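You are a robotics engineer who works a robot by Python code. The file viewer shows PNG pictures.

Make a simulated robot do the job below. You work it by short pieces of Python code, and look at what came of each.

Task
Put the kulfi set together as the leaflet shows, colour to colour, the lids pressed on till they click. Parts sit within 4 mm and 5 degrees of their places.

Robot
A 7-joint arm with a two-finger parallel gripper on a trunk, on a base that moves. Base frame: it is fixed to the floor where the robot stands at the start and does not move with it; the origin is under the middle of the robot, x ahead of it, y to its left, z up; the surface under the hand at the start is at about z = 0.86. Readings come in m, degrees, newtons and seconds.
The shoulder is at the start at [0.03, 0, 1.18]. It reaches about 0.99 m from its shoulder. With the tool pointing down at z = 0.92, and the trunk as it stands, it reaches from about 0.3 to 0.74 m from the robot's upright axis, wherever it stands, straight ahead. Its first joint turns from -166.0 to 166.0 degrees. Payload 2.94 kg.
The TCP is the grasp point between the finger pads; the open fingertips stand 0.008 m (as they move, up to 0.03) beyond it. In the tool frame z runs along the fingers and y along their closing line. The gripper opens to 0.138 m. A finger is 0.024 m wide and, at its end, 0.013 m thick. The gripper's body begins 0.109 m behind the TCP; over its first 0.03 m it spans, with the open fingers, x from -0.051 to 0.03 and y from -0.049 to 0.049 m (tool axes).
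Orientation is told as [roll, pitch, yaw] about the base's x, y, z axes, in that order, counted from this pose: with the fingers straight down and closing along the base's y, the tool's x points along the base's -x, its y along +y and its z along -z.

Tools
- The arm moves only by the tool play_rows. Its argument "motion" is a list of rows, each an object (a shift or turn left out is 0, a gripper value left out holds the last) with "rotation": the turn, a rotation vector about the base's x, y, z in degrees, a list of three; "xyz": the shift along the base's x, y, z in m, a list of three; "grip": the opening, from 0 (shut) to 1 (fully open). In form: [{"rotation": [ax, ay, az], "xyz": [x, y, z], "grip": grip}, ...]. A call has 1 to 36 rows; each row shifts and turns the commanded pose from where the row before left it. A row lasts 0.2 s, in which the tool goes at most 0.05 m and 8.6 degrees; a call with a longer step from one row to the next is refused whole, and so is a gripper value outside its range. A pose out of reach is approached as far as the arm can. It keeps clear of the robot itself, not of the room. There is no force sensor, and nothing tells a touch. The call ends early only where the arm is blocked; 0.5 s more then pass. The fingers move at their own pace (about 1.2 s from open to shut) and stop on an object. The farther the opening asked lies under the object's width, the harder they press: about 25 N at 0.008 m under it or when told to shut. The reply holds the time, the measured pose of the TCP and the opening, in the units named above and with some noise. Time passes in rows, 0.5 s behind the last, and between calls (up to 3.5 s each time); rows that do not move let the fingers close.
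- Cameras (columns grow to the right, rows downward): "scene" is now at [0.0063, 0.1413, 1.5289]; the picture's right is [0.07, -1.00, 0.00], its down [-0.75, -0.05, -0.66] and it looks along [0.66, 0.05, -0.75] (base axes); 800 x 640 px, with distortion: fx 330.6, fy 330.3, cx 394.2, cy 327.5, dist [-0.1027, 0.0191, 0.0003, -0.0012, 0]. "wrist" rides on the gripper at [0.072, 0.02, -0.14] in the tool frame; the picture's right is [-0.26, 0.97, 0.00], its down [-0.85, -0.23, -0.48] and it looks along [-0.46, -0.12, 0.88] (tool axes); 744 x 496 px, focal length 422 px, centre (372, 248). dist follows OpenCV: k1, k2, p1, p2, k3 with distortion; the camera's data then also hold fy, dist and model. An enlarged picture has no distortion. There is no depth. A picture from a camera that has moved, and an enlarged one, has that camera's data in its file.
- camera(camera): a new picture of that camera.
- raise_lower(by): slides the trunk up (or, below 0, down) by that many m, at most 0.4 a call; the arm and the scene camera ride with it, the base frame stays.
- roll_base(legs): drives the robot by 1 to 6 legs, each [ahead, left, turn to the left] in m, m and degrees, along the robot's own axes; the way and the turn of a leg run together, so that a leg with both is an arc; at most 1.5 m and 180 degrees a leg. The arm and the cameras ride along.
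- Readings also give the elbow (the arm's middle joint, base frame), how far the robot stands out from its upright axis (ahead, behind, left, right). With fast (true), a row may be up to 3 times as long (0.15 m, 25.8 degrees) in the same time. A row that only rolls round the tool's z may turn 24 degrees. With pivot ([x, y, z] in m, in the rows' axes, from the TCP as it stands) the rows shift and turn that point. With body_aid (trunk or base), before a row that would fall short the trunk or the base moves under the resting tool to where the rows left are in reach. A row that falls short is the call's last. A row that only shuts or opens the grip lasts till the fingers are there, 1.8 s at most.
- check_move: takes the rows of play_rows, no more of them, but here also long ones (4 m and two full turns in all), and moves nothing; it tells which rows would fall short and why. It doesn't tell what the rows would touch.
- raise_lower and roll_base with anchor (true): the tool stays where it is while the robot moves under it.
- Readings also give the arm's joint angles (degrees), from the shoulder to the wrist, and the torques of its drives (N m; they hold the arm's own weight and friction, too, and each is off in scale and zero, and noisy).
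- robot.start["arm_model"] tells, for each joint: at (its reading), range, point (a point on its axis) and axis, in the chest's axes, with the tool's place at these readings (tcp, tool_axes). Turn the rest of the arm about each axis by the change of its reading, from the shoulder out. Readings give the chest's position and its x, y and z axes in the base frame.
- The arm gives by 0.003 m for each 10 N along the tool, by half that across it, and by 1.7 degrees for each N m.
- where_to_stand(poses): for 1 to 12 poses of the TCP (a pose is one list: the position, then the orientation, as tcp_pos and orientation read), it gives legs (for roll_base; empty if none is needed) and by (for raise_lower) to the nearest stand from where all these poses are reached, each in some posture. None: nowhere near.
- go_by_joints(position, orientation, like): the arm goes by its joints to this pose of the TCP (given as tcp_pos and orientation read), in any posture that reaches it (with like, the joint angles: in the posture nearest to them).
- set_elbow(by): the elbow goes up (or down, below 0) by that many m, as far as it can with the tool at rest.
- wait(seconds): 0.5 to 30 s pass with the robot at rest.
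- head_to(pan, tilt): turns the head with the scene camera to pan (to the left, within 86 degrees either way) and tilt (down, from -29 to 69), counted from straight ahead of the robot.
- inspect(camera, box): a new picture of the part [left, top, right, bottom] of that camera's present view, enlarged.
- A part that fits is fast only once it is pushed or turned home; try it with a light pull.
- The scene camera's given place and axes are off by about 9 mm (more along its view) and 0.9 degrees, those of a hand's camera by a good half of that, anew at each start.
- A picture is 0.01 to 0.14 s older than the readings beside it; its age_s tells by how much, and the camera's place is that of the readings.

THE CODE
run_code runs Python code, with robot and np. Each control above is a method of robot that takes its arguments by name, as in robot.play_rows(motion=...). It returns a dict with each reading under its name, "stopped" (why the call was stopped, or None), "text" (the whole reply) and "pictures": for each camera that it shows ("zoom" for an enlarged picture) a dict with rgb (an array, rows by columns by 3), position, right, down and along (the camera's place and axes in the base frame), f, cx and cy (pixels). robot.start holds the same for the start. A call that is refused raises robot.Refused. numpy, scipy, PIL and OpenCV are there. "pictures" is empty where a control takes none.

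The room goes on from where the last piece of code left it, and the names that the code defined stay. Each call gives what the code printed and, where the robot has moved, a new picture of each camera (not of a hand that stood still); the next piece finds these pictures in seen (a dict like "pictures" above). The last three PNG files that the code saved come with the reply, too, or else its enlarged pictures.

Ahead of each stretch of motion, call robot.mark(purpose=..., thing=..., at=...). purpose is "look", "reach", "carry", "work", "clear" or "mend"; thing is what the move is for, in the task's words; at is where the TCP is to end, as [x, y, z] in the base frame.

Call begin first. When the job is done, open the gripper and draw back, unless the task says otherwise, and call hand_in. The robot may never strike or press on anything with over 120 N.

Request:
begin()

```text
The code runs in /workdir/runs/start0.
clock: 0.0
tcp_pos: [0.4052, 0.0797, 1.1816]
orientation: [0.0, 0.0, 0.0]
finger_gap: 0.1378
joint angles: [14.7, 1.6, 27.1, 108.1, -0.8, 70.4, 12.6]
joint torques: [-0.89, -11.87, -0.54, -8.5, 0.11, 0.08, 0.09]
elbow: [0.0719, 0.0036, 1.5417]
trunk travel left (down, up): [-0.4, 0.054]
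robot x, y, heading: [-0.0007, -0.0037, -0.1]
stands out: [0.457, 0.283, 0.283, 0.283]
chest position: [-0.0002, 0.0001, 1.1801]
chest axes: [[1.0, 0.0, 0.0], [0.0, 1.0, 0.0], [0.0, 0.0, 1.0]]
head pan, tilt: [4.1, 48.8]
at 0 s; pictures: scene, wrist
```

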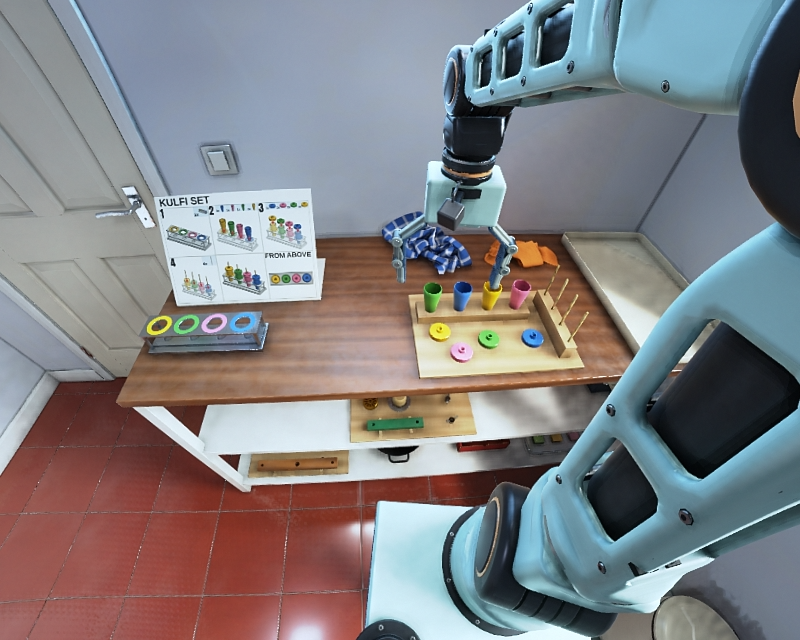

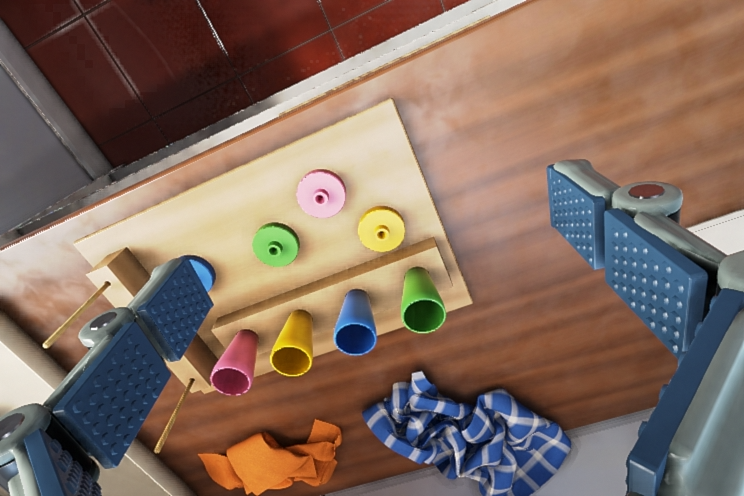

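```python
from PIL import Image
import json
def save(p,name):
    Image.fromarray(p['rgb']).save(name)
print(robot.start.keys())
print(robot.start['arm_model'])
for k,p in robot.start['pictures'].items():
    print(k,{a:b for a,b in p.items() if a!='rgb'})
r=robot.inspect(camera='scene',box=[145,180,335,315]); zl=r['pictures']['zoom']; save(zl,'leaf.png')
print({a:b for a,b in zl.items() if a!='rgb'},zl['rgb'].shape)
r=robot.inspect(camera='scene',box=[130,280,290,380]); zs=r['pictures']['zoom']; save(zs,'stand.png')
r=robot.inspect(camera='scene',box=[400,245,610,390]); zt=r['pictures']['zoom']; save(zt,'tray.png')
```

```text
dict_keys(['stopped', 'text', 'clock', 'tcp_pos', 'orientation', 'finger_gap', 'joint angles', 'joint torques', 'elbow', 'trunk travel left (down, up)', 'robot x, y, heading', 'stands out', 'chest position', 'chest axes', 'head pan, tilt', 'pictures', 'arm_model'])
{'at': [14.71, 1.61, 27.06, 108.13, -0.78, 70.44, 12.61], 'range': [[-164.0, 164.0], [-84.0, 118.0], [-147.0, 147.0], [2.0, 147.0], [-164.0, 164.0], [-115.0, 115.0], [-172.0, 172.0]], 'point': [[0.03, 0.0, -0.14], [0.03, 0.0, 0.0], [0.033, -0.0008, 0.108], [0.0732, 0.0047, 0.359], [0.1875, 0.0298, 0.3537], [0.4063, 0.0788, 0.274], [0.4063, 0.0788, 0.204]], 'axis': [[0.0, 0.0, -1.0], [0.2539, 0.9672, 0.0], [0.0273, -0.0072, 0.9996], [-0.2137, 0.9768, 0.0128], [0.9196, 0.2056, -0.3348], [-0.2182, 0.9759, 0.0], [0.0, 0.0, -1.0]], 'slides': [False, False, False, False, False, False, False], 'tcp': [0.4063, 0.0787, 0.002], 'tool_axes': [[-1.0, 0.0, 0.0], [0.0, 1.0, 0.0], [0.0, 0.0, -1.0]]}
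scene {'position': array([0.0063, 0.1413, 1.5289]), 'right': array([ 0.0722, -0.9974,  0.    ]), 'down': array([-0.7509, -0.0543, -0.6582]), 'along': array([ 0.6565,  0.0475, -0.7529]), 'f': 330.6, 'cx': 394.2, 'cy': 327.5, 'fy': 330.3, 'dist': array([-0.1027,  0.0191,  0.0003, -0.0012,  0.    ]), 'model': 'radial', 'age_s': 0.112}
wrist {'position': array([0.3347, 0.0994, 1.3206]), 'right': array([2.639e-01, 9.646e-01, 6.000e-04]), 'down': array([ 0.8479, -0.2322,  0.4765]), 'along': array([ 0.4598, -0.1252, -0.8792]), 'f': 421.8, 'cx': 372.0, 'cy': 248.0, 'age_s': 0.121}
{'position': array([0.0063, 0.1413, 1.5289]), 'right': array([ 0.0722, -0.9974,  0.    ]), 'down': array([-0.7509, -0.0543, -0.6582]), 'along': array([ 0.6565,  0.0475, -0.7529]), 'f': 1261.9, 'cx': 1026.7, 'cy': 648.8, 'age_s': 0.112} (640, 800, 3)
at 0 s; pictures: leaf.png, stand.png, tray.png
```

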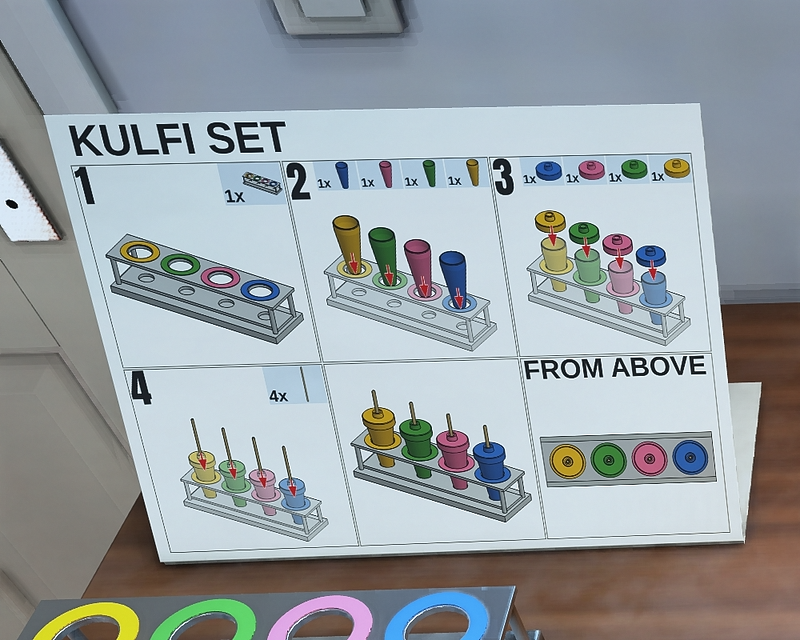

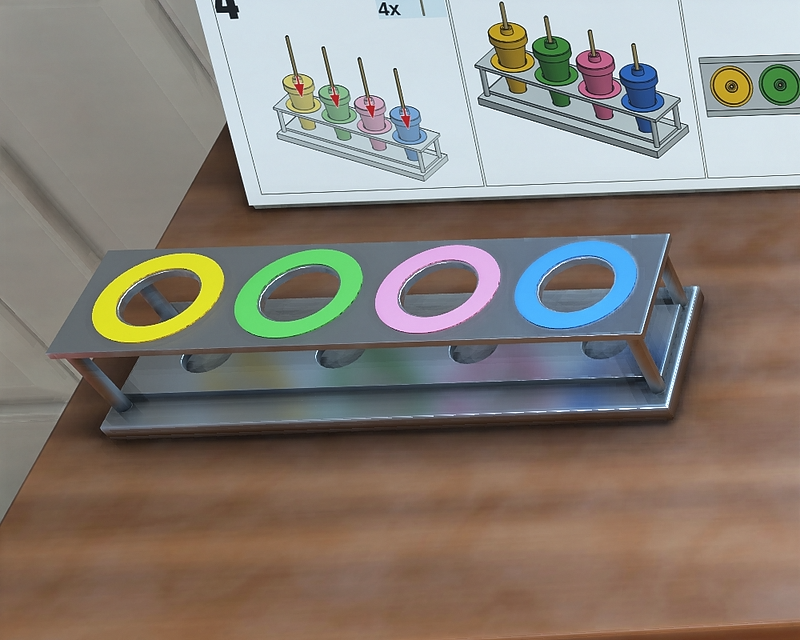

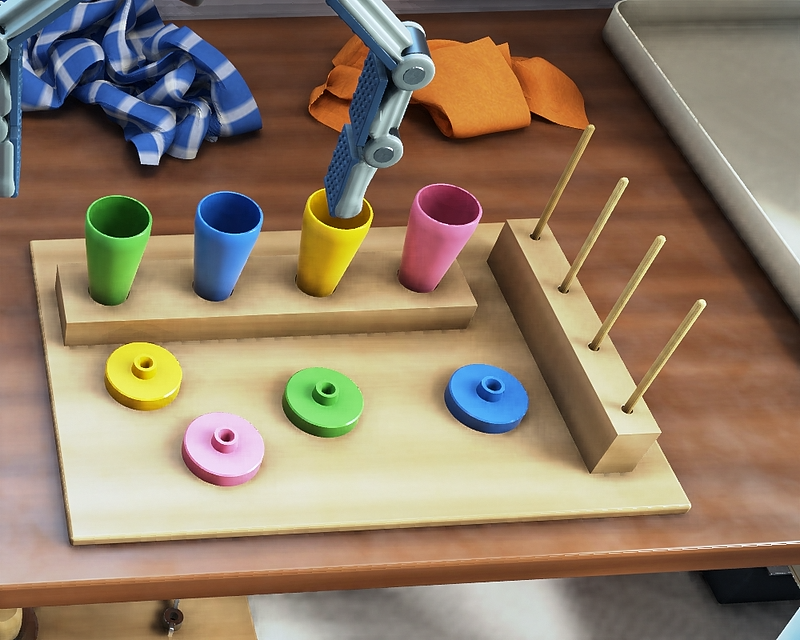

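```python
r=robot.inspect(camera='scene',box=[165,245,320,310]); save(r['pictures']['zoom'],'leaf2.png')
r=robot.inspect(camera='scene',box=[205,198,315,256]); save(r['pictures']['zoom'],'leaf3.png')
r=robot.inspect(camera='wrist',box=[170,150,470,410]); zw=r['pictures']['zoom'];save(zw,'w.png')
print({a:b for a,b in zw.items() if a!='rgb'},zw['rgb'].shape)
print({a:b for a,b in zt.items() if a!='rgb'},zt['rgb'].shape)
print({a:b for a,b in zs.items() if a!='rgb'},zs['rgb'].shape)
```

```text
{'position': array([0.3347, 0.0994, 1.3206]), 'right': array([2.639e-01, 9.646e-01, 6.000e-04]), 'down': array([ 0.8479, -0.2322,  0.4765]), 'along': array([ 0.4598, -0.1252, -0.8792]), 'f': 804.7, 'cx': 471.2, 'cy': 187.0, 'age_s': 0.121} (496, 744, 3)
{'position': array([0.0063, 0.1413, 1.5289]), 'right': array([ 0.0722, -0.9974,  0.    ]), 'down': array([-0.7509, -0.0543, -0.6582]), 'along': array([ 0.6565,  0.0475, -0.7529]), 'f': 1191.1, 'cx': -21.1, 'cy': 358.5, 'age_s': 0.112} (640, 800, 3)
{'position': array([0.0063, 0.1413, 1.5289]), 'right': array([ 0.0722, -0.9974,  0.    ]), 'down': array([-0.7509, -0.0543, -0.6582]), 'along': array([ 0.6565,  0.0475, -0.7529]), 'f': 1494.2, 'cx': 1275.0, 'cy': 308.2, 'age_s': 0.112} (640, 800, 3)
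at 0 s; pictures: leaf2.png, leaf3.png, w.png
```

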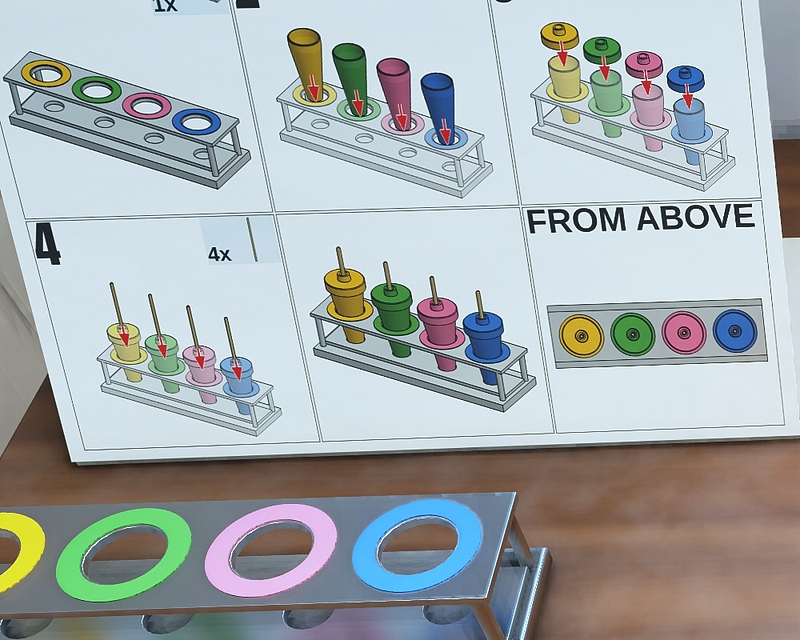

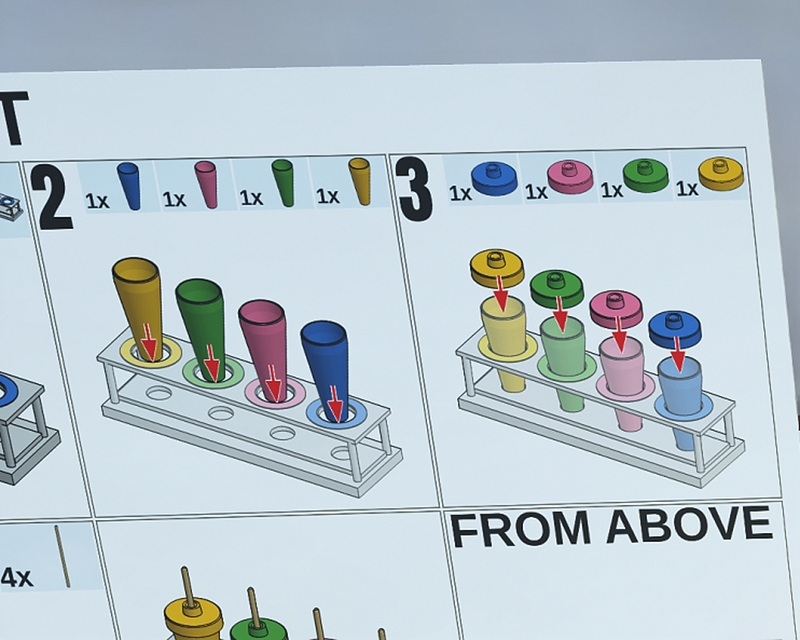

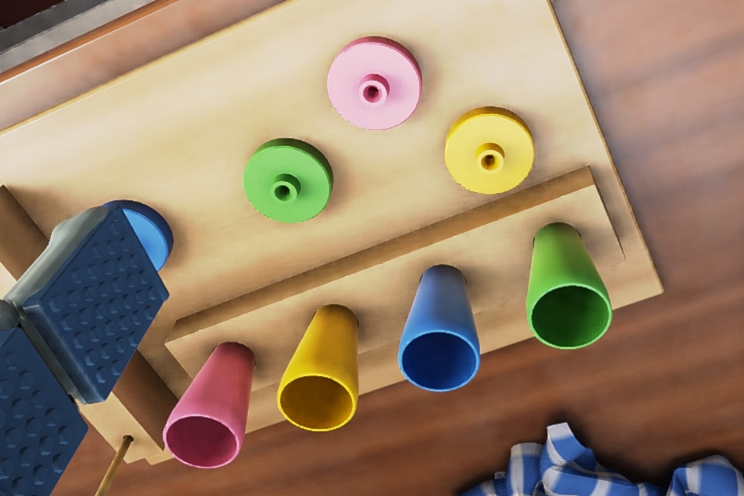

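```python
import cv2
from scipy.optimize import least_squares
from scipy.spatial.transform import Rotation as Rot
np.set_printoptions(precision=4,suppress=True,linewidth=150)
def ray(p,u,v):
    if 'dist' in p and p.get('dist') is not None:
        K=np.array([[p['f'],0,p['cx']],[0,p.get('fy',p['f']),p['cy']],[0,0,1.]])
        x,y=cv2.undistortPointsIter(np.array([[[u,v]]],float),K,np.array(p['dist']),None,None,(3,100,1e-10))[0,0]
    else:
        x,y=(u-p['cx'])/p['f'],(v-p['cy'])/p['f']
    d=p['along']+x*p['right']+y*p['down']
    return np.array(p['position']),d/np.linalg.norm(d)
def onz(p,u,v,z):
    o,d=ray(p,u,v); return o+d*(z-o[2])/d[2]
def tri(*obs):
    A=np.zeros((3,3));b=np.zeros(3);rs=[]
    for p,u,v in obs:
        o,d=ray(p,u,v);M=np.eye(3)-np.outer(d,d);A+=M;b+=M@o;rs.append((o,M))
    X=np.linalg.solve(A,b)
    return X,[round(float(np.linalg.norm(M@(X-o))),4) for o,M in rs]
def proj(p,X):
    X=np.atleast_2d(X)-p['position'];z=X@p['along'];x=X@p['right']/z;y=X@p['down']/z
    if 'dist' in p and p.get('dist') is not None:
        k1,k2,p1,p2,k3=p['dist'];r2=x*x+y*y;s=1+k1*r2+k2*r2*r2+k3*r2**3
        x,y=x*s+2*p1*x*y+p2*(r2+2*x*x),y*s+p1*(r2+2*y*y)+2*p2*x*y
    return np.stack([p['cx']+p['f']*x,p['cy']+p.get('fy',p['f'])*y],-1)
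pts={'m_green':((119,215),(569,316)),'m_blue':((229,212),(439,360)),'m_yel':((338,208),(317,403)),'m_pink':((447,204),(201,440)),
'l_yel':((144,362),(490,161)),'l_pink':((225,436),(373,93)),'l_green':((325,388),(284,191)),
'tray_bl':((31,241),(663,291)),'blk_fl':((66,323),(597,184)),'blk_fr':((477,306),(165,343)),'stick0hole':((536,236),(128,439))}
for k,(a,b) in pts.items():
    print(k,*tri((zt,*a),(zw,*b)))
for z in (0.86,0.92,0.93):
  print(z,[onz(zs,*uv,z) for uv in [(158,297),(298,293),(438,289),(577,285)]])
print([onz(zs,*uv,0.86) for uv in [(104,440),(672,420),(703,300)]])
```

```text
m_green [0.5576 0.0892 1.0366] [0.0059, 0.0059]
m_blue [0.5564 0.0269 1.0465] [0.0029, 0.0029]
m_yel [ 0.5735 -0.0399  1.0382] [0.0007, 0.0007]
m_pink [ 0.5906 -0.1103  1.0292] [0.0011, 0.0011]
l_yel [0.5168 0.0657 0.9491] [0.0058, 0.0058]
l_pink [0.4673 0.0167 0.9412] [0.0048, 0.0048]
l_green [ 0.5032 -0.0451  0.9509] [0.0032, 0.0032]
tray_bl [0.6388 0.1422 0.932 ] [0.0076, 0.0076]
blk_fl [0.5469 0.1165 0.9476] [0.006, 0.006]
blk_fr [ 0.5788 -0.1509  0.9534] [0.0003, 0.0003]
stick0hole [ 0.6298 -0.1942  0.9707] [0.0014, 0.0014]
0.86 [array([0.5502, 0.8509, 0.86  ]), array([0.5593, 0.769 , 0.86  ]), array([0.5685, 0.6866, 0.86  ]), array([0.5777, 0.6045, 0.86  ])]
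0.92 [array([0.5014, 0.7873, 0.92  ]), array([0.5097, 0.7127, 0.92  ]), array([0.5181, 0.6377, 0.92  ]), array([0.5265, 0.5629, 0.92  ])]
0.93 [array([0.4933, 0.7767, 0.93  ]), array([0.5014, 0.7033, 0.93  ]), array([0.5097, 0.6296, 0.93  ]), array([0.5179, 0.556 , 0.93  ])]
[array([0.4465, 0.8213, 0.86  ]), array([0.4826, 0.5132, 0.86  ]), array([0.5714, 0.5248, 0.86  ])]
at 0 s; pictures: none, as the robot has not moved
```

```python
S0=robot.start['pictures']['scene'];W0=robot.start['pictures']['wrist']
print('table front edge',[onz(S0,*uv,0.86) for uv in [(117,402),(400,392),(630,371)]])
print('wrist table edge',[onz(W0,*uv,0.86) for uv in [(530,2),(200,160),(10,248)]])
print('table back',[onz(S0,*uv,0.86) for uv in [(330,239),(560,233)]])
print('tray',[onz(zt,*uv,0.866) for uv in [(31,241),(71,541),(691,508)]])
print('tray w',[onz(W0,*uv,0.866) for uv in [(472,303),(392,98),(74,243)]])
print('leaflet bottom',[onz(S0,*uv,0.86) for uv in [(177,306),(321,300),(324,259)]])
for k,(a,b) in pts.items():
    z={'m':0.965,'l':0.885,'t':0.866,'b':0.89,'s':0.91}[k[0]]
    print(k,onz(zt,*a,z),onz(zw,*b,z))
print('stick holes',[onz(zt,*uv,0.91) for uv in [(536,236),(564,289),(594,347),(627,409)]])
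for i in range(4):
    r=robot.camera(camera='wrist'); p=r['pictures']['wrist']; print(r.get('tcp_pos'),r.get('orientation'),p['position'],p['along'],r.get('robot x, y, heading'))
print(r['text'])
```

```text
table front edge [array([0.3059, 0.8266, 0.86  ]), array([0.3936, 0.1559, 0.86  ]), array([ 0.4866, -0.4244,  0.86  ])]
wrist table edge [array([0.3602, 0.2473, 0.86  ]), array([ 0.4172, -0.1218,  0.86  ]), array([ 0.4569, -0.3996,  0.86  ])]
table back [array([0.9909, 0.4415, 0.86  ]), array([ 1.1065, -0.4054,  0.86  ])]
tray [array([0.7133, 0.1502, 0.866 ]), array([0.431 , 0.1118, 0.866 ]), array([ 0.4866, -0.2995,  0.866 ])]
tray w [array([0.6869, 0.1401, 0.866 ]), array([0.4087, 0.1007, 0.866 ]), array([ 0.4699, -0.3134,  0.866 ])]
leaflet bottom [array([0.6281, 0.8359, 0.86  ]), array([0.6805, 0.4039, 0.86  ]), array([0.8741, 0.4375, 0.86  ])]
m_green [0.6387 0.0883 0.965 ] [0.6128 0.0794 0.965 ]
m_blue [0.6475 0.011  0.965 ] [0.6238 0.0016 0.965 ]
m_yel [ 0.6573 -0.0661  0.965 ] [ 0.6361 -0.0768  0.965 ]
m_pink [ 0.6671 -0.1438  0.965 ] [ 0.6455 -0.1551  0.965 ]
l_yel [0.573  0.0638 0.885 ] [0.5483 0.0531 0.885 ]
l_pink [0.5101 0.0101 0.885 ] [ 0.4878 -0.0011  0.885 ]
l_green [ 0.5579 -0.0627  0.885 ] [ 0.5347 -0.0748  0.885 ]
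tray_bl [0.7133 0.1502 0.866 ] [0.6863 0.1409 0.866 ]
blk_fl [0.6024 0.1205 0.89  ] [0.5781 0.1123 0.89  ]
blk_fr [ 0.6416 -0.1828  0.89  ] [ 0.6212 -0.1945  0.89  ]
stick0hole [ 0.6995 -0.2321  0.91  ] [ 0.6793 -0.2432  0.91  ]
stick holes [array([ 0.6995, -0.2321,  0.91  ]), array([ 0.6436, -0.2392,  0.91  ]), array([ 0.5875, -0.2459,  0.91  ]), array([ 0.5326, -0.253 ,  0.91  ])]
None None [0.3347 0.0994 1.3206] [ 0.4598 -0.1252 -0.8792] None
None None [0.3347 0.0994 1.3206] [ 0.4598 -0.1252 -0.8792] None
None None [0.3347 0.0994 1.3206] [ 0.4598 -0.1252 -0.8792] None
None None [0.3347 0.0994 1.3206] [ 0.4598 -0.1252 -0.8792] None
taken
at 0 s; pictures: none, as the robot has not moved
```

```python
th=np.radians(8.5)
U=np.array([np.cos(th),np.sin(th),0]);V=np.array([-np.sin(th),np.cos(th),0]);Z=np.array([0,0,1.])
uv=lambda X:np.array([X@U,X@V,X[2]])
print('leg foot',uv(onz(S0,249,491,0)))
for z in (0.1,0.15,0.2): print('low shelf',z,uv(onz(S0,250,486,z)),uv(onz(S0,540,466,z)))
for z in (0.4,0.5): print('mid shelf',z,uv(onz(S0,200,456,z)),uv(onz(S0,560,432,z)))
print('top',uv(onz(S0,400,392,0.86)),uv(onz(S0,117,402,0.86)))
for z in (0.2,0.3):print('base corner',onz(S0,378,502,z))
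poses=[[0.475,0.77,1.12,0,0,8.5],[0.475,0.77,0.96,0,0,8.5],[0.645,-0.155,1.05,0,0,8.5],[0.645,-0.155,0.95,0,0,8.5],[0.51,-0.265,1.05,0,0,8.5],[0.49,0,0.89,0,0,8.5]]
r=robot.where_to_stand(poses=poses);print(r['text'])
r=robot.where_to_stand(poses=poses+[[0.68,-0.243,1.05,0,0,8.5]]);print(r['text'])
r=robot.inspect(camera='scene',box=[180,380,620,640])
```

```text
leg foot [0.4506 0.7495 0.    ]
low shelf 0.1 [0.4431 0.7089 0.1   ] [ 0.431 -0.525  0.1  ]
low shelf 0.15 [0.4286 0.689  0.15  ] [ 0.4168 -0.5018  0.15  ]
low shelf 0.2 [0.414 0.669 0.2  ] [ 0.4027 -0.4785  0.2   ]
mid shelf 0.4 [0.4649 0.7888 0.4   ] [ 0.4582 -0.5032  0.4   ]
mid shelf 0.5 [0.4261 0.7312 0.5   ] [ 0.42   -0.4463  0.5   ]
top [0.4123 0.096  0.86  ] [0.4247 0.7723 0.86  ]
base corner [0.299  0.2226 0.2   ]
base corner [0.2769 0.2164 0.3   ]
legs: None
by: None
legs: None
by: None
at 0 s; pictures: scene, wrist, 014_zoom.png
```

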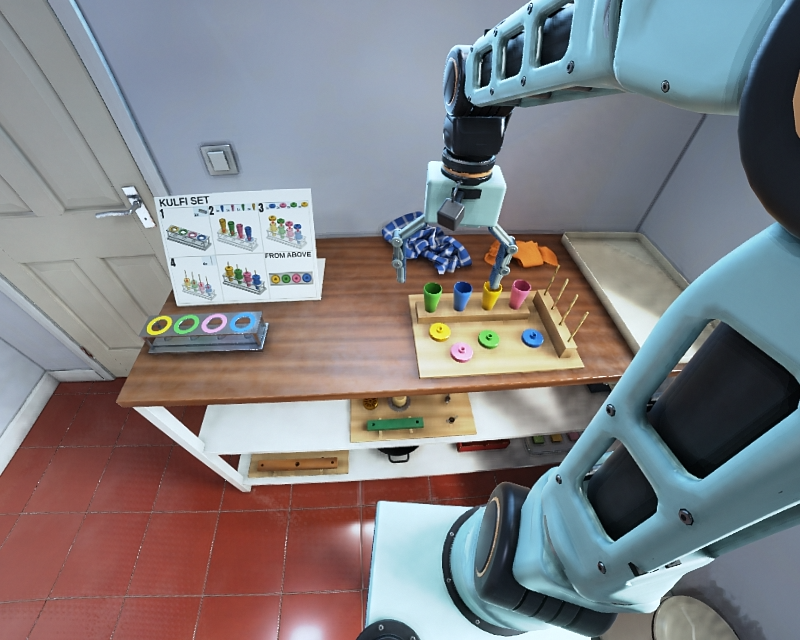

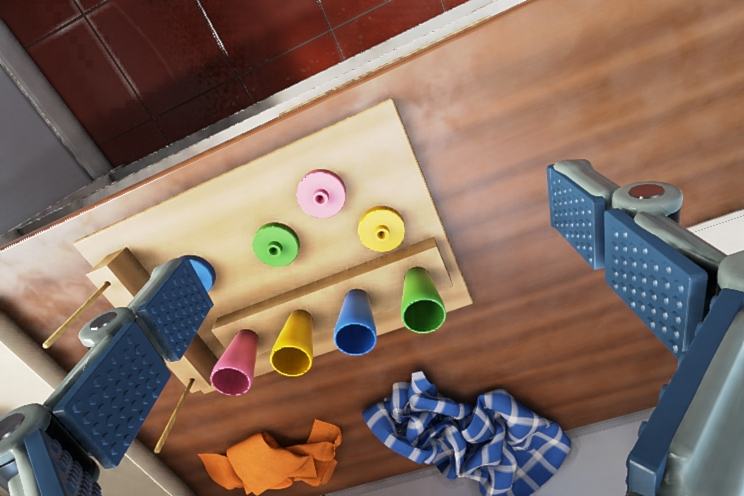

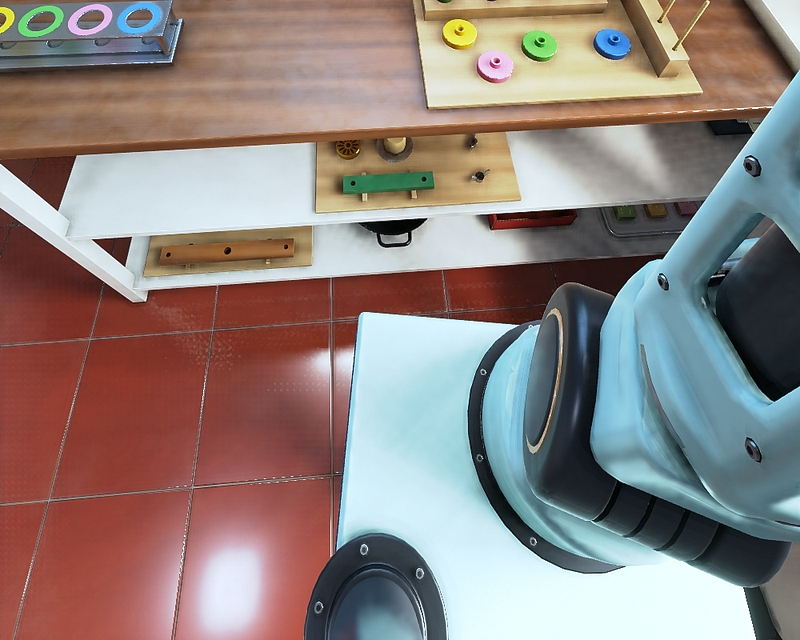

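```python
def q(name,P):
    r=robot.where_to_stand(poses=[list(p)+[0,0,8.5] for p in P]);print(name,r['text'].replace('\n','; '))
Y=[0.475,0.77];G=[0.485,0.70];Pk=[0.493,0.625];B=[0.50,0.55]
q('Y',[Y+[1.05],Y+[0.96]])
q('Y+ym',[Y+[1.05],Y+[0.96],[0.636,-0.077,0.95],[0.636,-0.077,1.0]])
q('Y+pm',[Y+[1.05],Y+[0.96],[0.645,-0.155,0.95],[0.645,-0.155,1.0]])
q('Y+lids',[Y+[1.05],Y+[0.96],[0.55,-0.17,0.9]])
q('Y+near stick',[Y+[1.12],[0.51,-0.265,1.05]])
q('Y+near stick low',[Y+[1.08],[0.51,-0.265,1.0]])
q('B+far stick',[B+[1.12],[0.68,-0.243,1.05]])
q('Pk+far stick',[Pk+[1.12],[0.68,-0.243,1.05]])
q('far',[[0.9,0.1,1.0]])
```

```text
Y legs: [[0.0, 0.45, 0.0]]; by: 0.0
Y+ym legs: None; by: None
Y+pm legs: None; by: None
Y+lids legs: None; by: None
Y+near stick legs: None; by: None
Y+near stick low legs: None; by: None
B+far stick legs: [[0.075, 0.075, 0.0]]; by: 0.0
Pk+far stick legs: None; by: None
far legs: None; by: None
at 0 s; pictures: scene, wrist
```

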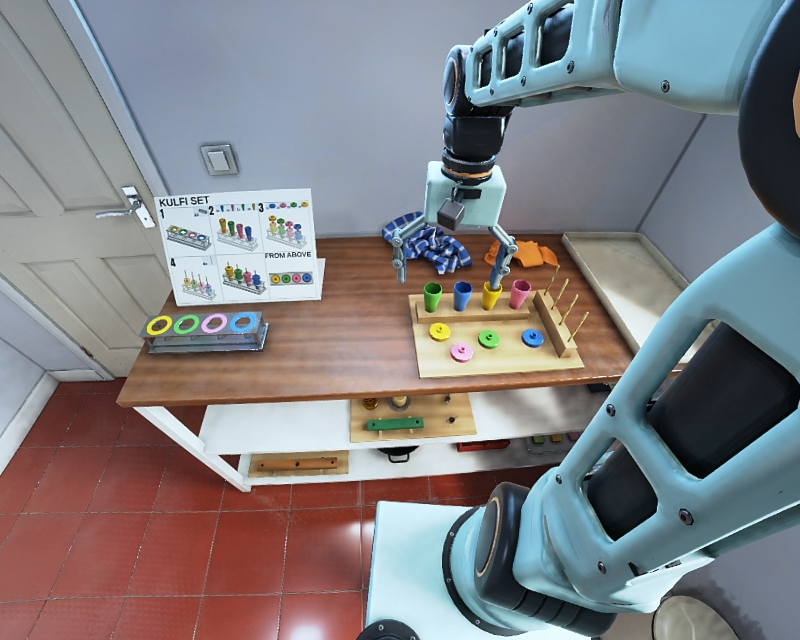

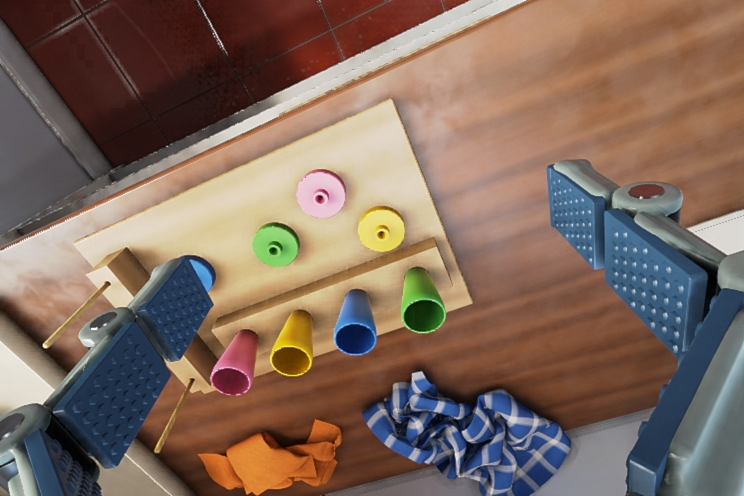

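```python
T0=np.array(robot.start['tcp_pos'])
def chk(P):
    d=np.array(P)-T0
    r=robot.check_move(motion=[{'xyz':d.tolist()}]);return r
r=chk([0.03+0.70*0.707,0.70*0.707,1.1]);print({k:v for k,v in r.items() if k!='pictures'})
for z in (0.9,0.96,1.05,1.12):
  for az in (45,-42):
    out=[]
    for rr in (0.66,0.68,0.69,0.70,0.71,0.72):
        r=chk([0.03+rr*np.cos(np.radians(az)),rr*np.sin(np.radians(az)),z]);out.append((rr,r['text'][:50]))
    print(z,az,out)
```

```text
{'stopped': None, 'text': 'would fall short: row 1 (row 1: the arm is stretched; short by 0.016 m and 0.0 degrees; the last pose is in reach with the trunk moved by 0.05 m; with body_aid the robot looks for a place from which the rows are in reach)', 'would fall short': 'row 1 (row 1: the arm is stretched; short by 0.016 m and 0.0 degrees; the last pose is in reach with the trunk moved by 0.05 m; with body_aid the robot looks for a place from which the rows are in reach)'}
0.9 45 [(0.66, 'every row is in reach'), (0.68, 'every row is in reach'), (0.69, 'every row is in reach'), (0.7, 'every row is in reach'), (0.71, 'every row is in reach'), (0.72, 'would fall short: row 1 (row 1: the arm is stretch')]
0.9 -42 [(0.66, 'every row is in reach'), (0.68, 'every row is in reach'), (0.69, 'every row is in reach'), (0.7, 'every row is in reach'), (0.71, 'every row is in reach'), (0.72, 'would fall short: row 1 (row 1: the arm is stretch')]
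0.96 45 [(0.66, 'every row is in reach'), (0.68, 'every row is in reach'), (0.69, 'every row is in reach'), (0.7, 'every row is in reach'), (0.71, 'every row is in reach'), (0.72, 'would fall short: row 1 (row 1: the arm is stretch')]
0.96 -42 [(0.66, 'every row is in reach'), (0.68, 'every row is in reach'), (0.69, 'every row is in reach'), (0.7, 'every row is in reach'), (0.71, 'every row is in reach'), (0.72, 'would fall short: row 1 (row 1: the arm is stretch')]
1.05 45 [(0.66, 'every row is in reach'), (0.68, 'every row is in reach'), (0.69, 'every row is in reach'), (0.7, 'every row is in reach'), (0.71, 'would fall short: row 1 (row 1: the arm is stretch'), (0.72, 'would fall short: row 1 (row 1: the arm is stretch')]
1.05 -42 [(0.66, 'every row is in reach'), (0.68, 'every row is in reach'), (0.69, 'every row is in reach'), (0.7, 'would fall short: row 1 (row 1: the arm is stretch'), (0.71, 'would fall short: row 1 (row 1: the arm is stretch'), (0.72, 'would fall short: row 1 (row 1: the arm is stretch')]
1.12 45 [(0.66, 'every row is in reach'), (0.68, 'every row is in reach'), (0.69, 'would fall short: row 1 (row 1: the arm is stretch'), (0.7, 'would fall short: row 1 (row 1: the arm is stretch'), (0.71, 'would fall short: row 1 (row 1: the arm is stretch'), (0.72, 'would fall short: row 1 (row 1: the arm is stretch')]
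1.12 -42 [(0.66, 'every row is in reach'), (0.68, 'every row is in reach'), (0.69, 'would fall short: row 1 (row 1: the arm is stretch'), (0.7, 'would fall short: row 1 (row 1: the arm is stretch'), (0.71, 'would fall short: row 1 (row 1: the arm is stretch'), (0.72, 'would fall short: row 1 (row 1: the arm is stretch')]
at 0 s; pictures: scene, wrist
```

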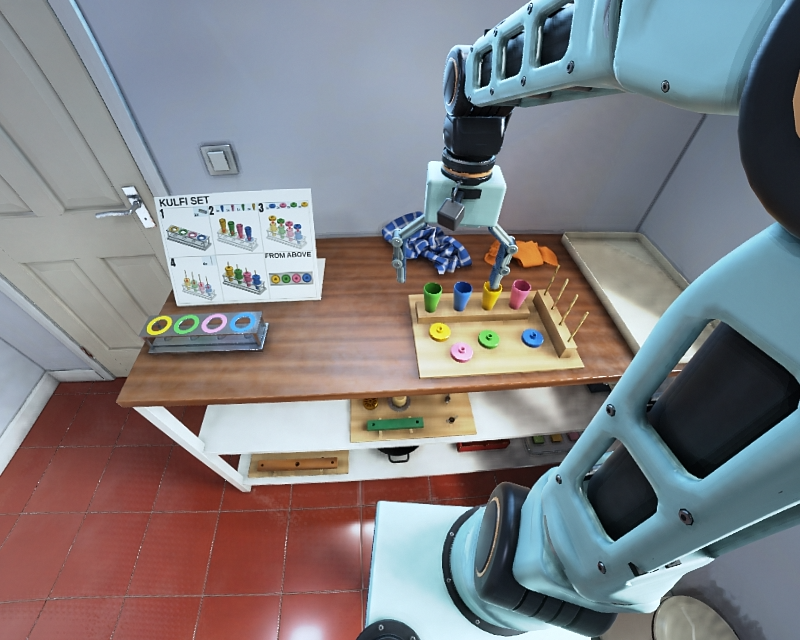

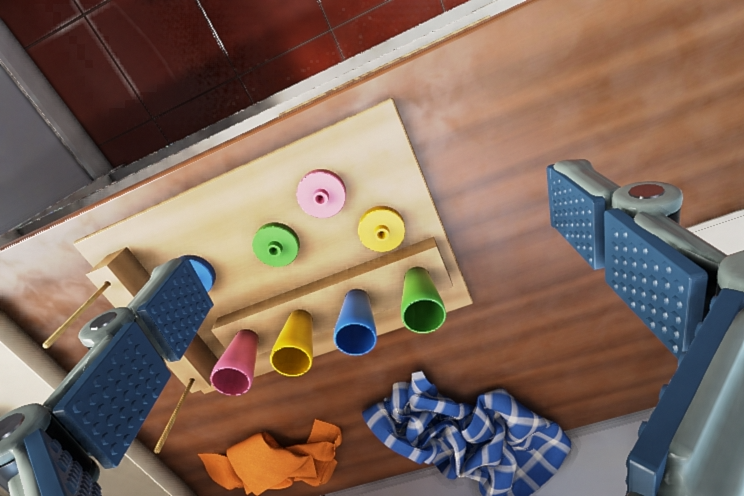

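```python
LOG=[]
def show(r):
    print({k:r[k] for k in ('stopped','clock','tcp_pos','orientation','finger_gap','joint angles','joint torques','robot x, y, heading','chest position') if k in r})
robot.mark(purpose='reach',thing='kulfi moulds',at=[0.44,0.355,1.18])
r=robot.roll_base(legs=[[0.064,0.216,8.0]]);show(r);print(r['text']);last=r
print(r['pictures'].keys())
```

```text
{'stopped': None, 'clock': 2.6, 'tcp_pos': [0.4409, 0.3534, 1.1825], 'orientation': [0.0, 0.0, 8.1], 'finger_gap': 0.1378, 'joint angles': [14.7, 1.6, 27.1, 108.1, -0.8, 70.5, 12.6], 'joint torques': [-0.54, -12.42, -0.27, -8.48, 0.27, 0.01, 0.02], 'robot x, y, heading': [0.0437, 0.216, 8.3], 'chest position': [0.0488, 0.2203, 1.1803]}
clock: 2.6
tcp_pos: [0.4409, 0.3534, 1.1825]
orientation: [0.0, 0.0, 8.1]
finger_gap: 0.1378
joint angles: [14.7, 1.6, 27.1, 108.1, -0.8, 70.5, 12.6]
joint torques: [-0.54, -12.42, -0.27, -8.48, 0.27, 0.01, 0.02]
elbow: [0.1215, 0.234, 1.5387]
trunk travel left (down, up): [-0.4, 0.054]
robot x, y, heading: [0.0437, 0.216, 8.3]
stands out: [0.457, 0.283, 0.283, 0.283]
chest position: [0.0488, 0.2203, 1.1803]
chest axes: [[0.9901, 0.1403, -0.0001], [-0.1403, 0.9901, 0.0003], [0.0001, -0.0003, 1.0]]
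head pan, tilt: [4.1, 48.8]
dict_keys([])
at 3 s; pictures: scene, wrist
```

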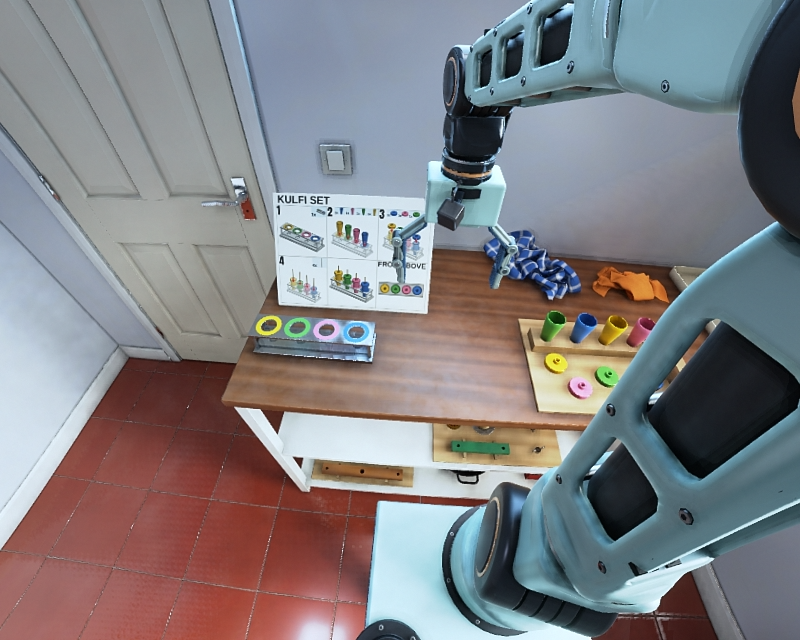

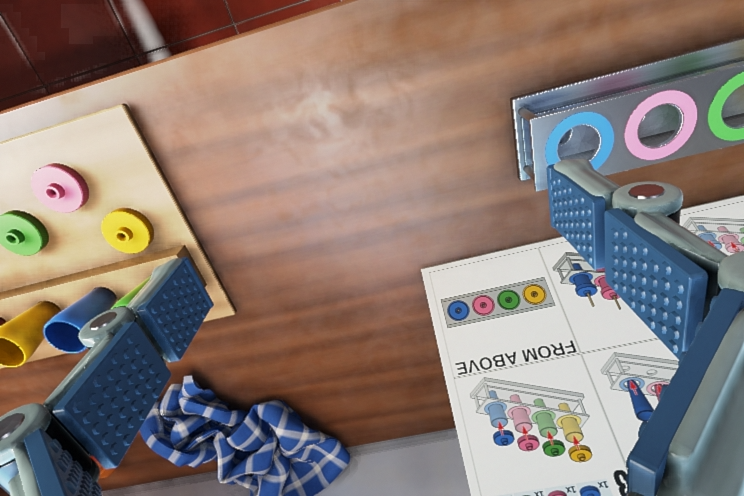

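```python
S1=seen['scene'];W1=seen['wrist']
zs1=robot.inspect(camera='scene',box=[245,275,385,385])['pictures']['zoom'];save(zs1,'a.png')
zt1=robot.inspect(camera='scene',box=[510,295,670,420])['pictures']['zoom'];save(zt1,'b.png')
zw1=robot.inspect(camera='wrist',box=[0,95,270,375])['pictures']['zoom'];save(zw1,'c.png')
zw1s=robot.inspect(camera='wrist',box=[494,30,744,200])['pictures']['zoom']
print(W1['position'],W1['along'],S1['position'],S1['along'])
```

```text
[0.364  0.3644 1.3216] [ 0.4732 -0.0591 -0.879 ] [0.0346 0.3595 1.5289] [ 0.6432  0.1393 -0.7529]
at 3 s; pictures: a.png, b.png, c.png
```

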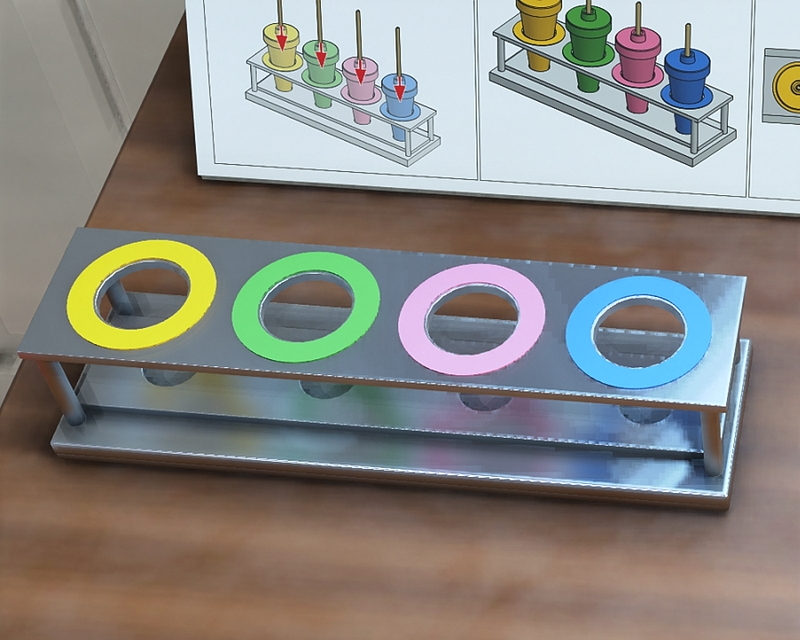

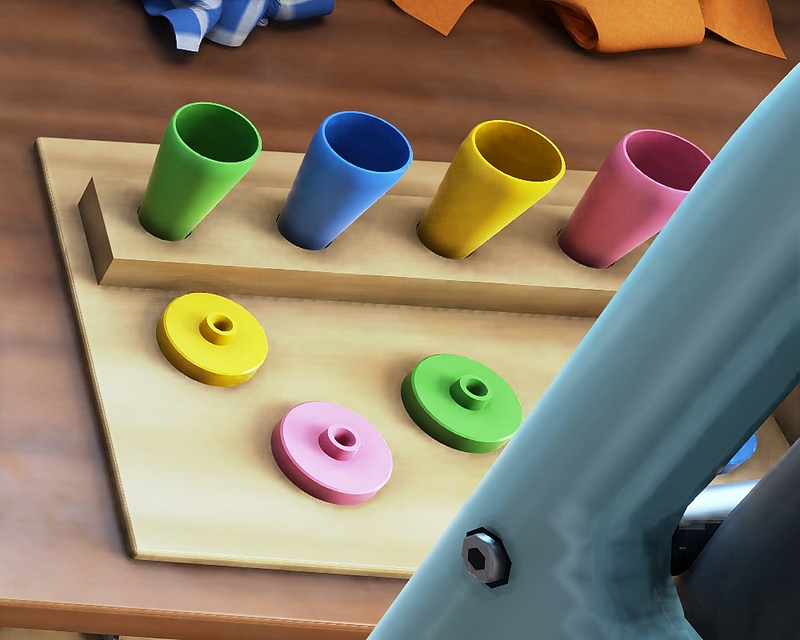

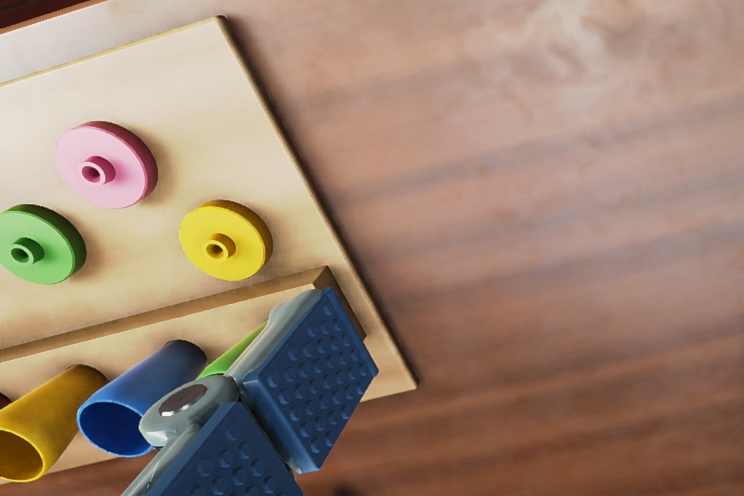

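```python
save(zw1s,'d.png')
```

```text
at 3 s; pictures: d.png
```

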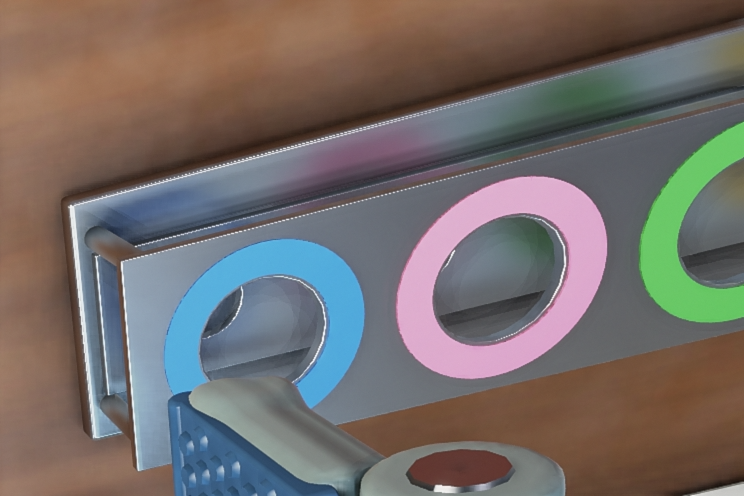

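```python
def corr(p,c):
    R=np.stack([p['right'],p['down'],p['along']],1)
    u_,_,vt=np.linalg.svd(R);R=u_@vt
    q=dict(p);q['position']=np.array(p['position'])+R@c[:3]
    R2=R@Rot.from_rotvec(c[3:6]).as_matrix();q['right'],q['down'],q['along']=R2.T
    return q
OBS=[]
def add(name,*o):
    for p,kind,u,v in o: OBS.append((name,p,kind,u,v))
add('m_green',(zt,'s',119,215),(zw,'w',569,316),(zt1,'s',217,133))
add('m_blue',(zt,'s',229,212),(zw,'w',439,360),(zt1,'s',367,142))
add('m_yel',(zt,'s',338,208),(zw,'w',317,403),(zt1,'s',519,151))
add('m_pink',(zt,'s',447,204),(zw,'w',201,440),(zt1,'s',670,160))
add('l_yel',(zt,'s',144,362),(zw,'w',490,161),(zt1,'s',221,324),(zw1,'w',215,250))
add('l_pink',(zt,'s',225,436),(zw,'w',373,93),(zt1,'s',343,438),(zw1,'w',92,173))
add('l_green',(zt,'s',325,388),(zw,'w',284,191),(zt1,'s',475,388),(zw1,'w',21,254))
add('tray_bl',(zt,'s',31,241),(zw,'w',663,291),(zt1,'s',37,138),(zw1,'w',417,386))
add('tray_fl',(zt,'s',71,541),(W0,'w',392,99),(zt1,'s',131,553),(zw1,'w',222,17))
add('blk_fl',(zt,'s',66,323),(zw,'w',597,184),(zt1,'s',113,258),(zw1,'w',313,283))
add('r_yel',(zs,'s',158,297),(zs1,'s',141,294))
add('r_green',(zs,'s',298,293),(zs1,'s',306,307))
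add('r_pink',(zs,'s',438,289),(zs1,'s',472,319),(zw1s,'w',502,277))
add('r_blue',(zs,'s',577,285),(zs1,'s',639,332),(zw1s,'w',264,339))
add('p_FL',(zs,'s',49,355),(zs1,'s',19,353))
add('p_BL',(zs,'s',108,251),(zs1,'s',79,228))
add('p_FR',(zs,'s',645,335),(zs1,'s',727,407),(zw1s,'w',121,261))
add('p_BR',(zs,'s',670,234),(zs1,'s',746,276),(zw1s,'w',137,470))
add('b_FR',(zs,'s',669,407),(zs1,'s',727,494),(zw1s,'w',70,205))
add('leaf_BR',(S0,'s',321,299),(S1,'s',428,312),(W1,'w',421,269))
def BA():
    names=sorted({o[0] for o in OBS})
    X0=np.array([tri(*[(p,u,v) for n,p,k,u,v in OBS if n==nm])[0] for nm in names])
    def res(x):
        c={'w':x[:6],'s':x[6:12]};P=dict(zip(names,x[12:].reshape(-1,3)));out=[]
        for n,p,k,u,v in OBS:
            out+=list((proj(corr(p,c[k]),P[n])[0]-[u,v])/p['f']/0.0012)
        out+=list(x[:3]/0.003)+list(x[3:6]/0.005)+list(x[6:9]/0.006)+list(x[9:12]/0.01)
        return np.array(out)
    s=least_squares(res,np.r_[np.zeros(12),X0.ravel()],loss='soft_l1',x_scale=0.01)
    return s.x[:6],s.x[6:12],dict(zip(names,s.x[12:].reshape(-1,3))),s
cw,cs,P,s=BA()
print(cw,cs,np.sqrt(np.mean(s.fun**2)))
for k,v in P.items():print(k,v,uv(v))
```

```text
[ 0.0009 -0.0001  0.0011 -0.0008 -0.0016 -0.0003] [ 0.004   0.0007 -0.0138 -0.02    0.0051 -0.0091] 0.5741698930375739
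b_FR [0.4533 0.4958 0.8781] [0.5216 0.4234 0.8781]
blk_fl [0.5736 0.1115 0.8977] [0.5838 0.0255 0.8977]
l_green [ 0.5322 -0.0718  0.8921] [ 0.5157 -0.1497  0.8921]
l_pink [0.4856 0.0005 0.8919] [ 0.4803 -0.0713  0.8919]
l_yel [0.5451 0.054  0.8922] [ 0.5471 -0.0272  0.8922]
leaf_BR [0.6437 0.39   0.8724] [0.6943 0.2906 0.8724]
m_blue [0.6175 0.0041 0.973 ] [ 0.6113 -0.0872  0.973 ]
m_green [0.6077 0.08   0.9719] [ 0.6129 -0.0107  0.9719]
m_pink [ 0.6384 -0.1484  0.9737] [ 0.6095 -0.2411  0.9737]
m_yel [ 0.6287 -0.0722  0.9735] [ 0.6111 -0.1644  0.9735]
p_BL [0.4868 0.7951 0.9393] [0.5989 0.7144 0.9393]
p_BR [0.5314 0.5054 0.9313] [0.6002 0.4213 0.9313]
p_FL [0.4201 0.7893 0.9345] [0.5321 0.7185 0.9345]
p_FR [0.4616 0.4964 0.9299] [0.5299 0.4227 0.9299]
r_blue [0.4916 0.5429 0.9306] [0.5664 0.4643 0.9306]
r_green [0.4682 0.6817 0.9373] [0.5639 0.605  0.9373]
r_pink [0.4801 0.6125 0.9335] [0.5654 0.5348 0.9335]
r_yel [0.4595 0.753  0.9371] [0.5658 0.6768 0.9371]
tray_bl [0.6847 0.1405 0.8678] [0.6979 0.0377 0.8678]
tray_fl [0.4105 0.1007 0.8657] [0.4209 0.0389 0.8657]
at 3 s; pictures: none, as the robot has not moved
```

```python
from scipy.ndimage import map_coordinates, gaussian_filter, gaussian_filter1d
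from PIL import ImageDraw
def circ(c,r,ang,n=None):
    e1,e2=np.array([1.,0,0]),np.array([0,1.,0])
    if n is not None:
        n=np.array(n)/np.linalg.norm(n);e1=e1-n*(e1@n);e1/=np.linalg.norm(e1);e2=np.cross(n,e1)
    return np.array(c)+r*(np.outer(np.cos(ang),e1)+np.outer(np.sin(ang),e2))
def edges(p,c,r,w=4,arc=(0,360),sign=0,N=72,n=None,thr=3):
    ang=np.radians(np.linspace(arc[0],arc[1],N,endpoint=False))
    a=proj(p,circ(c,r,ang,n));t=proj(p,circ(c,r,ang+1e-3,n))-a;t/=np.linalg.norm(t,axis=1)[:,None]
    nn=np.stack([t[:,1],-t[:,0]],1);nn*=np.sign(((a-proj(p,c))*nn).sum(1))[:,None]
    if '_g' not in p: p['_g']=gaussian_filter(p['rgb'].astype(float),(0.7,0.7,0))
    im=p['_g'];ss=np.arange(-w,w+.01,0.25);E=[];H,Wd=im.shape[:2]
    for ai,ni,ti in zip(a,nn,t):
        if not(w+2<ai[0]<Wd-w-2 and w+2<ai[1]<H-w-2):continue
        pr=0
        for k in(-1,0,1):
            q=ai+np.outer(ss,ni)+k*ti;pr=pr+np.stack([map_coordinates(im[...,ch],[q[:,1],q[:,0]],order=1) for ch in range(3)],1)/3
        g=gaussian_filter1d(pr,2,axis=0,order=1,mode='nearest')*4
        m=np.linalg.norm(g,axis=1) if sign==0 else sign*g.sum(1)/1.7
        i=np.argmax(m)
        if 0<i<len(ss)-1 and m[i]>thr:
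            d=0.5*(m[i-1]-m[i+1])/(m[i-1]-2*m[i]+m[i+1]);E.append(ai+ni*(ss[i]+d*.25))
    return np.array(E)
def rays(p,E):
    d=p['along']+np.outer((E[:,0]-p['cx'])/p['f'],p['right'])+np.outer((E[:,1]-p['cy'])/p['f'],p['down']);return d
def cres(p,E,c,r,n=None):
    d=rays(p,E);n=np.array([0,0,1.]) if n is None else np.array(n)/np.linalg.norm(n)
    X=p['position']+d*(((np.array(c)-p['position'])@n)/(d@n))[:,None]
    return np.linalg.norm(X-c,axis=1)-r
def fitc(p,c,r,free='xyr',ws=(7,4,2.5),n=None,**kw):
    x=np.r_[c,r];idx=['xyzr'.index(k) for k in free]
    for w in ws:
        E=edges(p,x[:3],x[3],w=w,n=n,**kw)
        def f(y):
            z=x.copy();z[idx]=y;return cres(p,E,z[:3],z[3],n)
        s=least_squares(f,x[idx],loss='cauchy',f_scale=0.0003,x_scale=0.001);x[idx]=s.x
    return x,E,float(np.median(np.abs(s.fun)))
def draw(p,name,circles=(),ptsl=(),scale=1,lines=()):
    im=Image.fromarray(p['rgb']);im=im.resize((im.width*scale,im.height*scale),Image.BICUBIC);d=ImageDraw.Draw(im)
    T=lambda q:((q[0]+.5)*scale-.5,(q[1]+.5)*scale-.5)
    for x in circles:
        for q in proj(p,circ(x[:3],x[3],np.radians(np.arange(0,360,6)))): a,b=T(q);d.ellipse([a-.7,b-.7,a+.7,b+.7],fill=(255,0,0))
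    for E in ptsl:
        for q in E:a,b=T(q);d.point([a,b],fill=(255,255,255))
    for L in lines: d.line([T(q) for q in proj(p,np.array(L))],fill=(255,0,255))
    im.save(name)
pw=corr(zw,cw);C=[];EE=[]
for k in ['m_green','m_blue','m_yel','m_pink']:
    x,E,e=fitc(pw,P[k],0.019,sign=1);print(k,x,e,len(E));C.append(x);EE.append(E)
for k in ['l_yel','l_pink','l_green']:
    x,E,e=fitc(pw,P[k]-[0,0,0.009],0.0245,arc=(-80,80));print(k,x,e,len(E));C.append(x);EE.append(E)
draw(pw,'a.png',C,EE,2)
pw1=corr(zw1s,cw)
for k in ['r_blue','r_pink']:
    for rr in (0.030,0.018):
        x,E,e=fitc(pw1,np.r_[P[k][:2],0.931],rr);print(k,x,e)
```

```text
m_green [0.608  0.0801 0.9719 0.0206] 5.253458076825111e-05 72
m_blue [0.618  0.0035 0.973  0.0205] 5.1511513920307964e-05 72
m_yel [ 0.6285 -0.0728  0.9735  0.0205] 7.153504329558864e-05 72
m_pink [ 0.6393 -0.149   0.9737  0.0204] 7.822710740309699e-05 72
l_yel [0.5454 0.0532 0.8832 0.0268] 0.0001092330498792364 72
l_pink [ 0.4853 -0.0003  0.8829  0.0268] 0.00010260818108166411 72
l_green [ 0.5332 -0.073   0.8831  0.0262] 0.00015020227961061623 72
r_blue [0.4915 0.5425 0.931  0.0309] 4.589647139099928e-05
r_blue [0.4911 0.5418 0.931  0.0192] 7.962271908470292e-05
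r_pink [0.482  0.6136 0.931  0.031 ] 4.093955851622311e-05
r_pink [0.4816 0.6126 0.931  0.0194] 0.0001417924739380884
at 3 s; pictures: a.png
```

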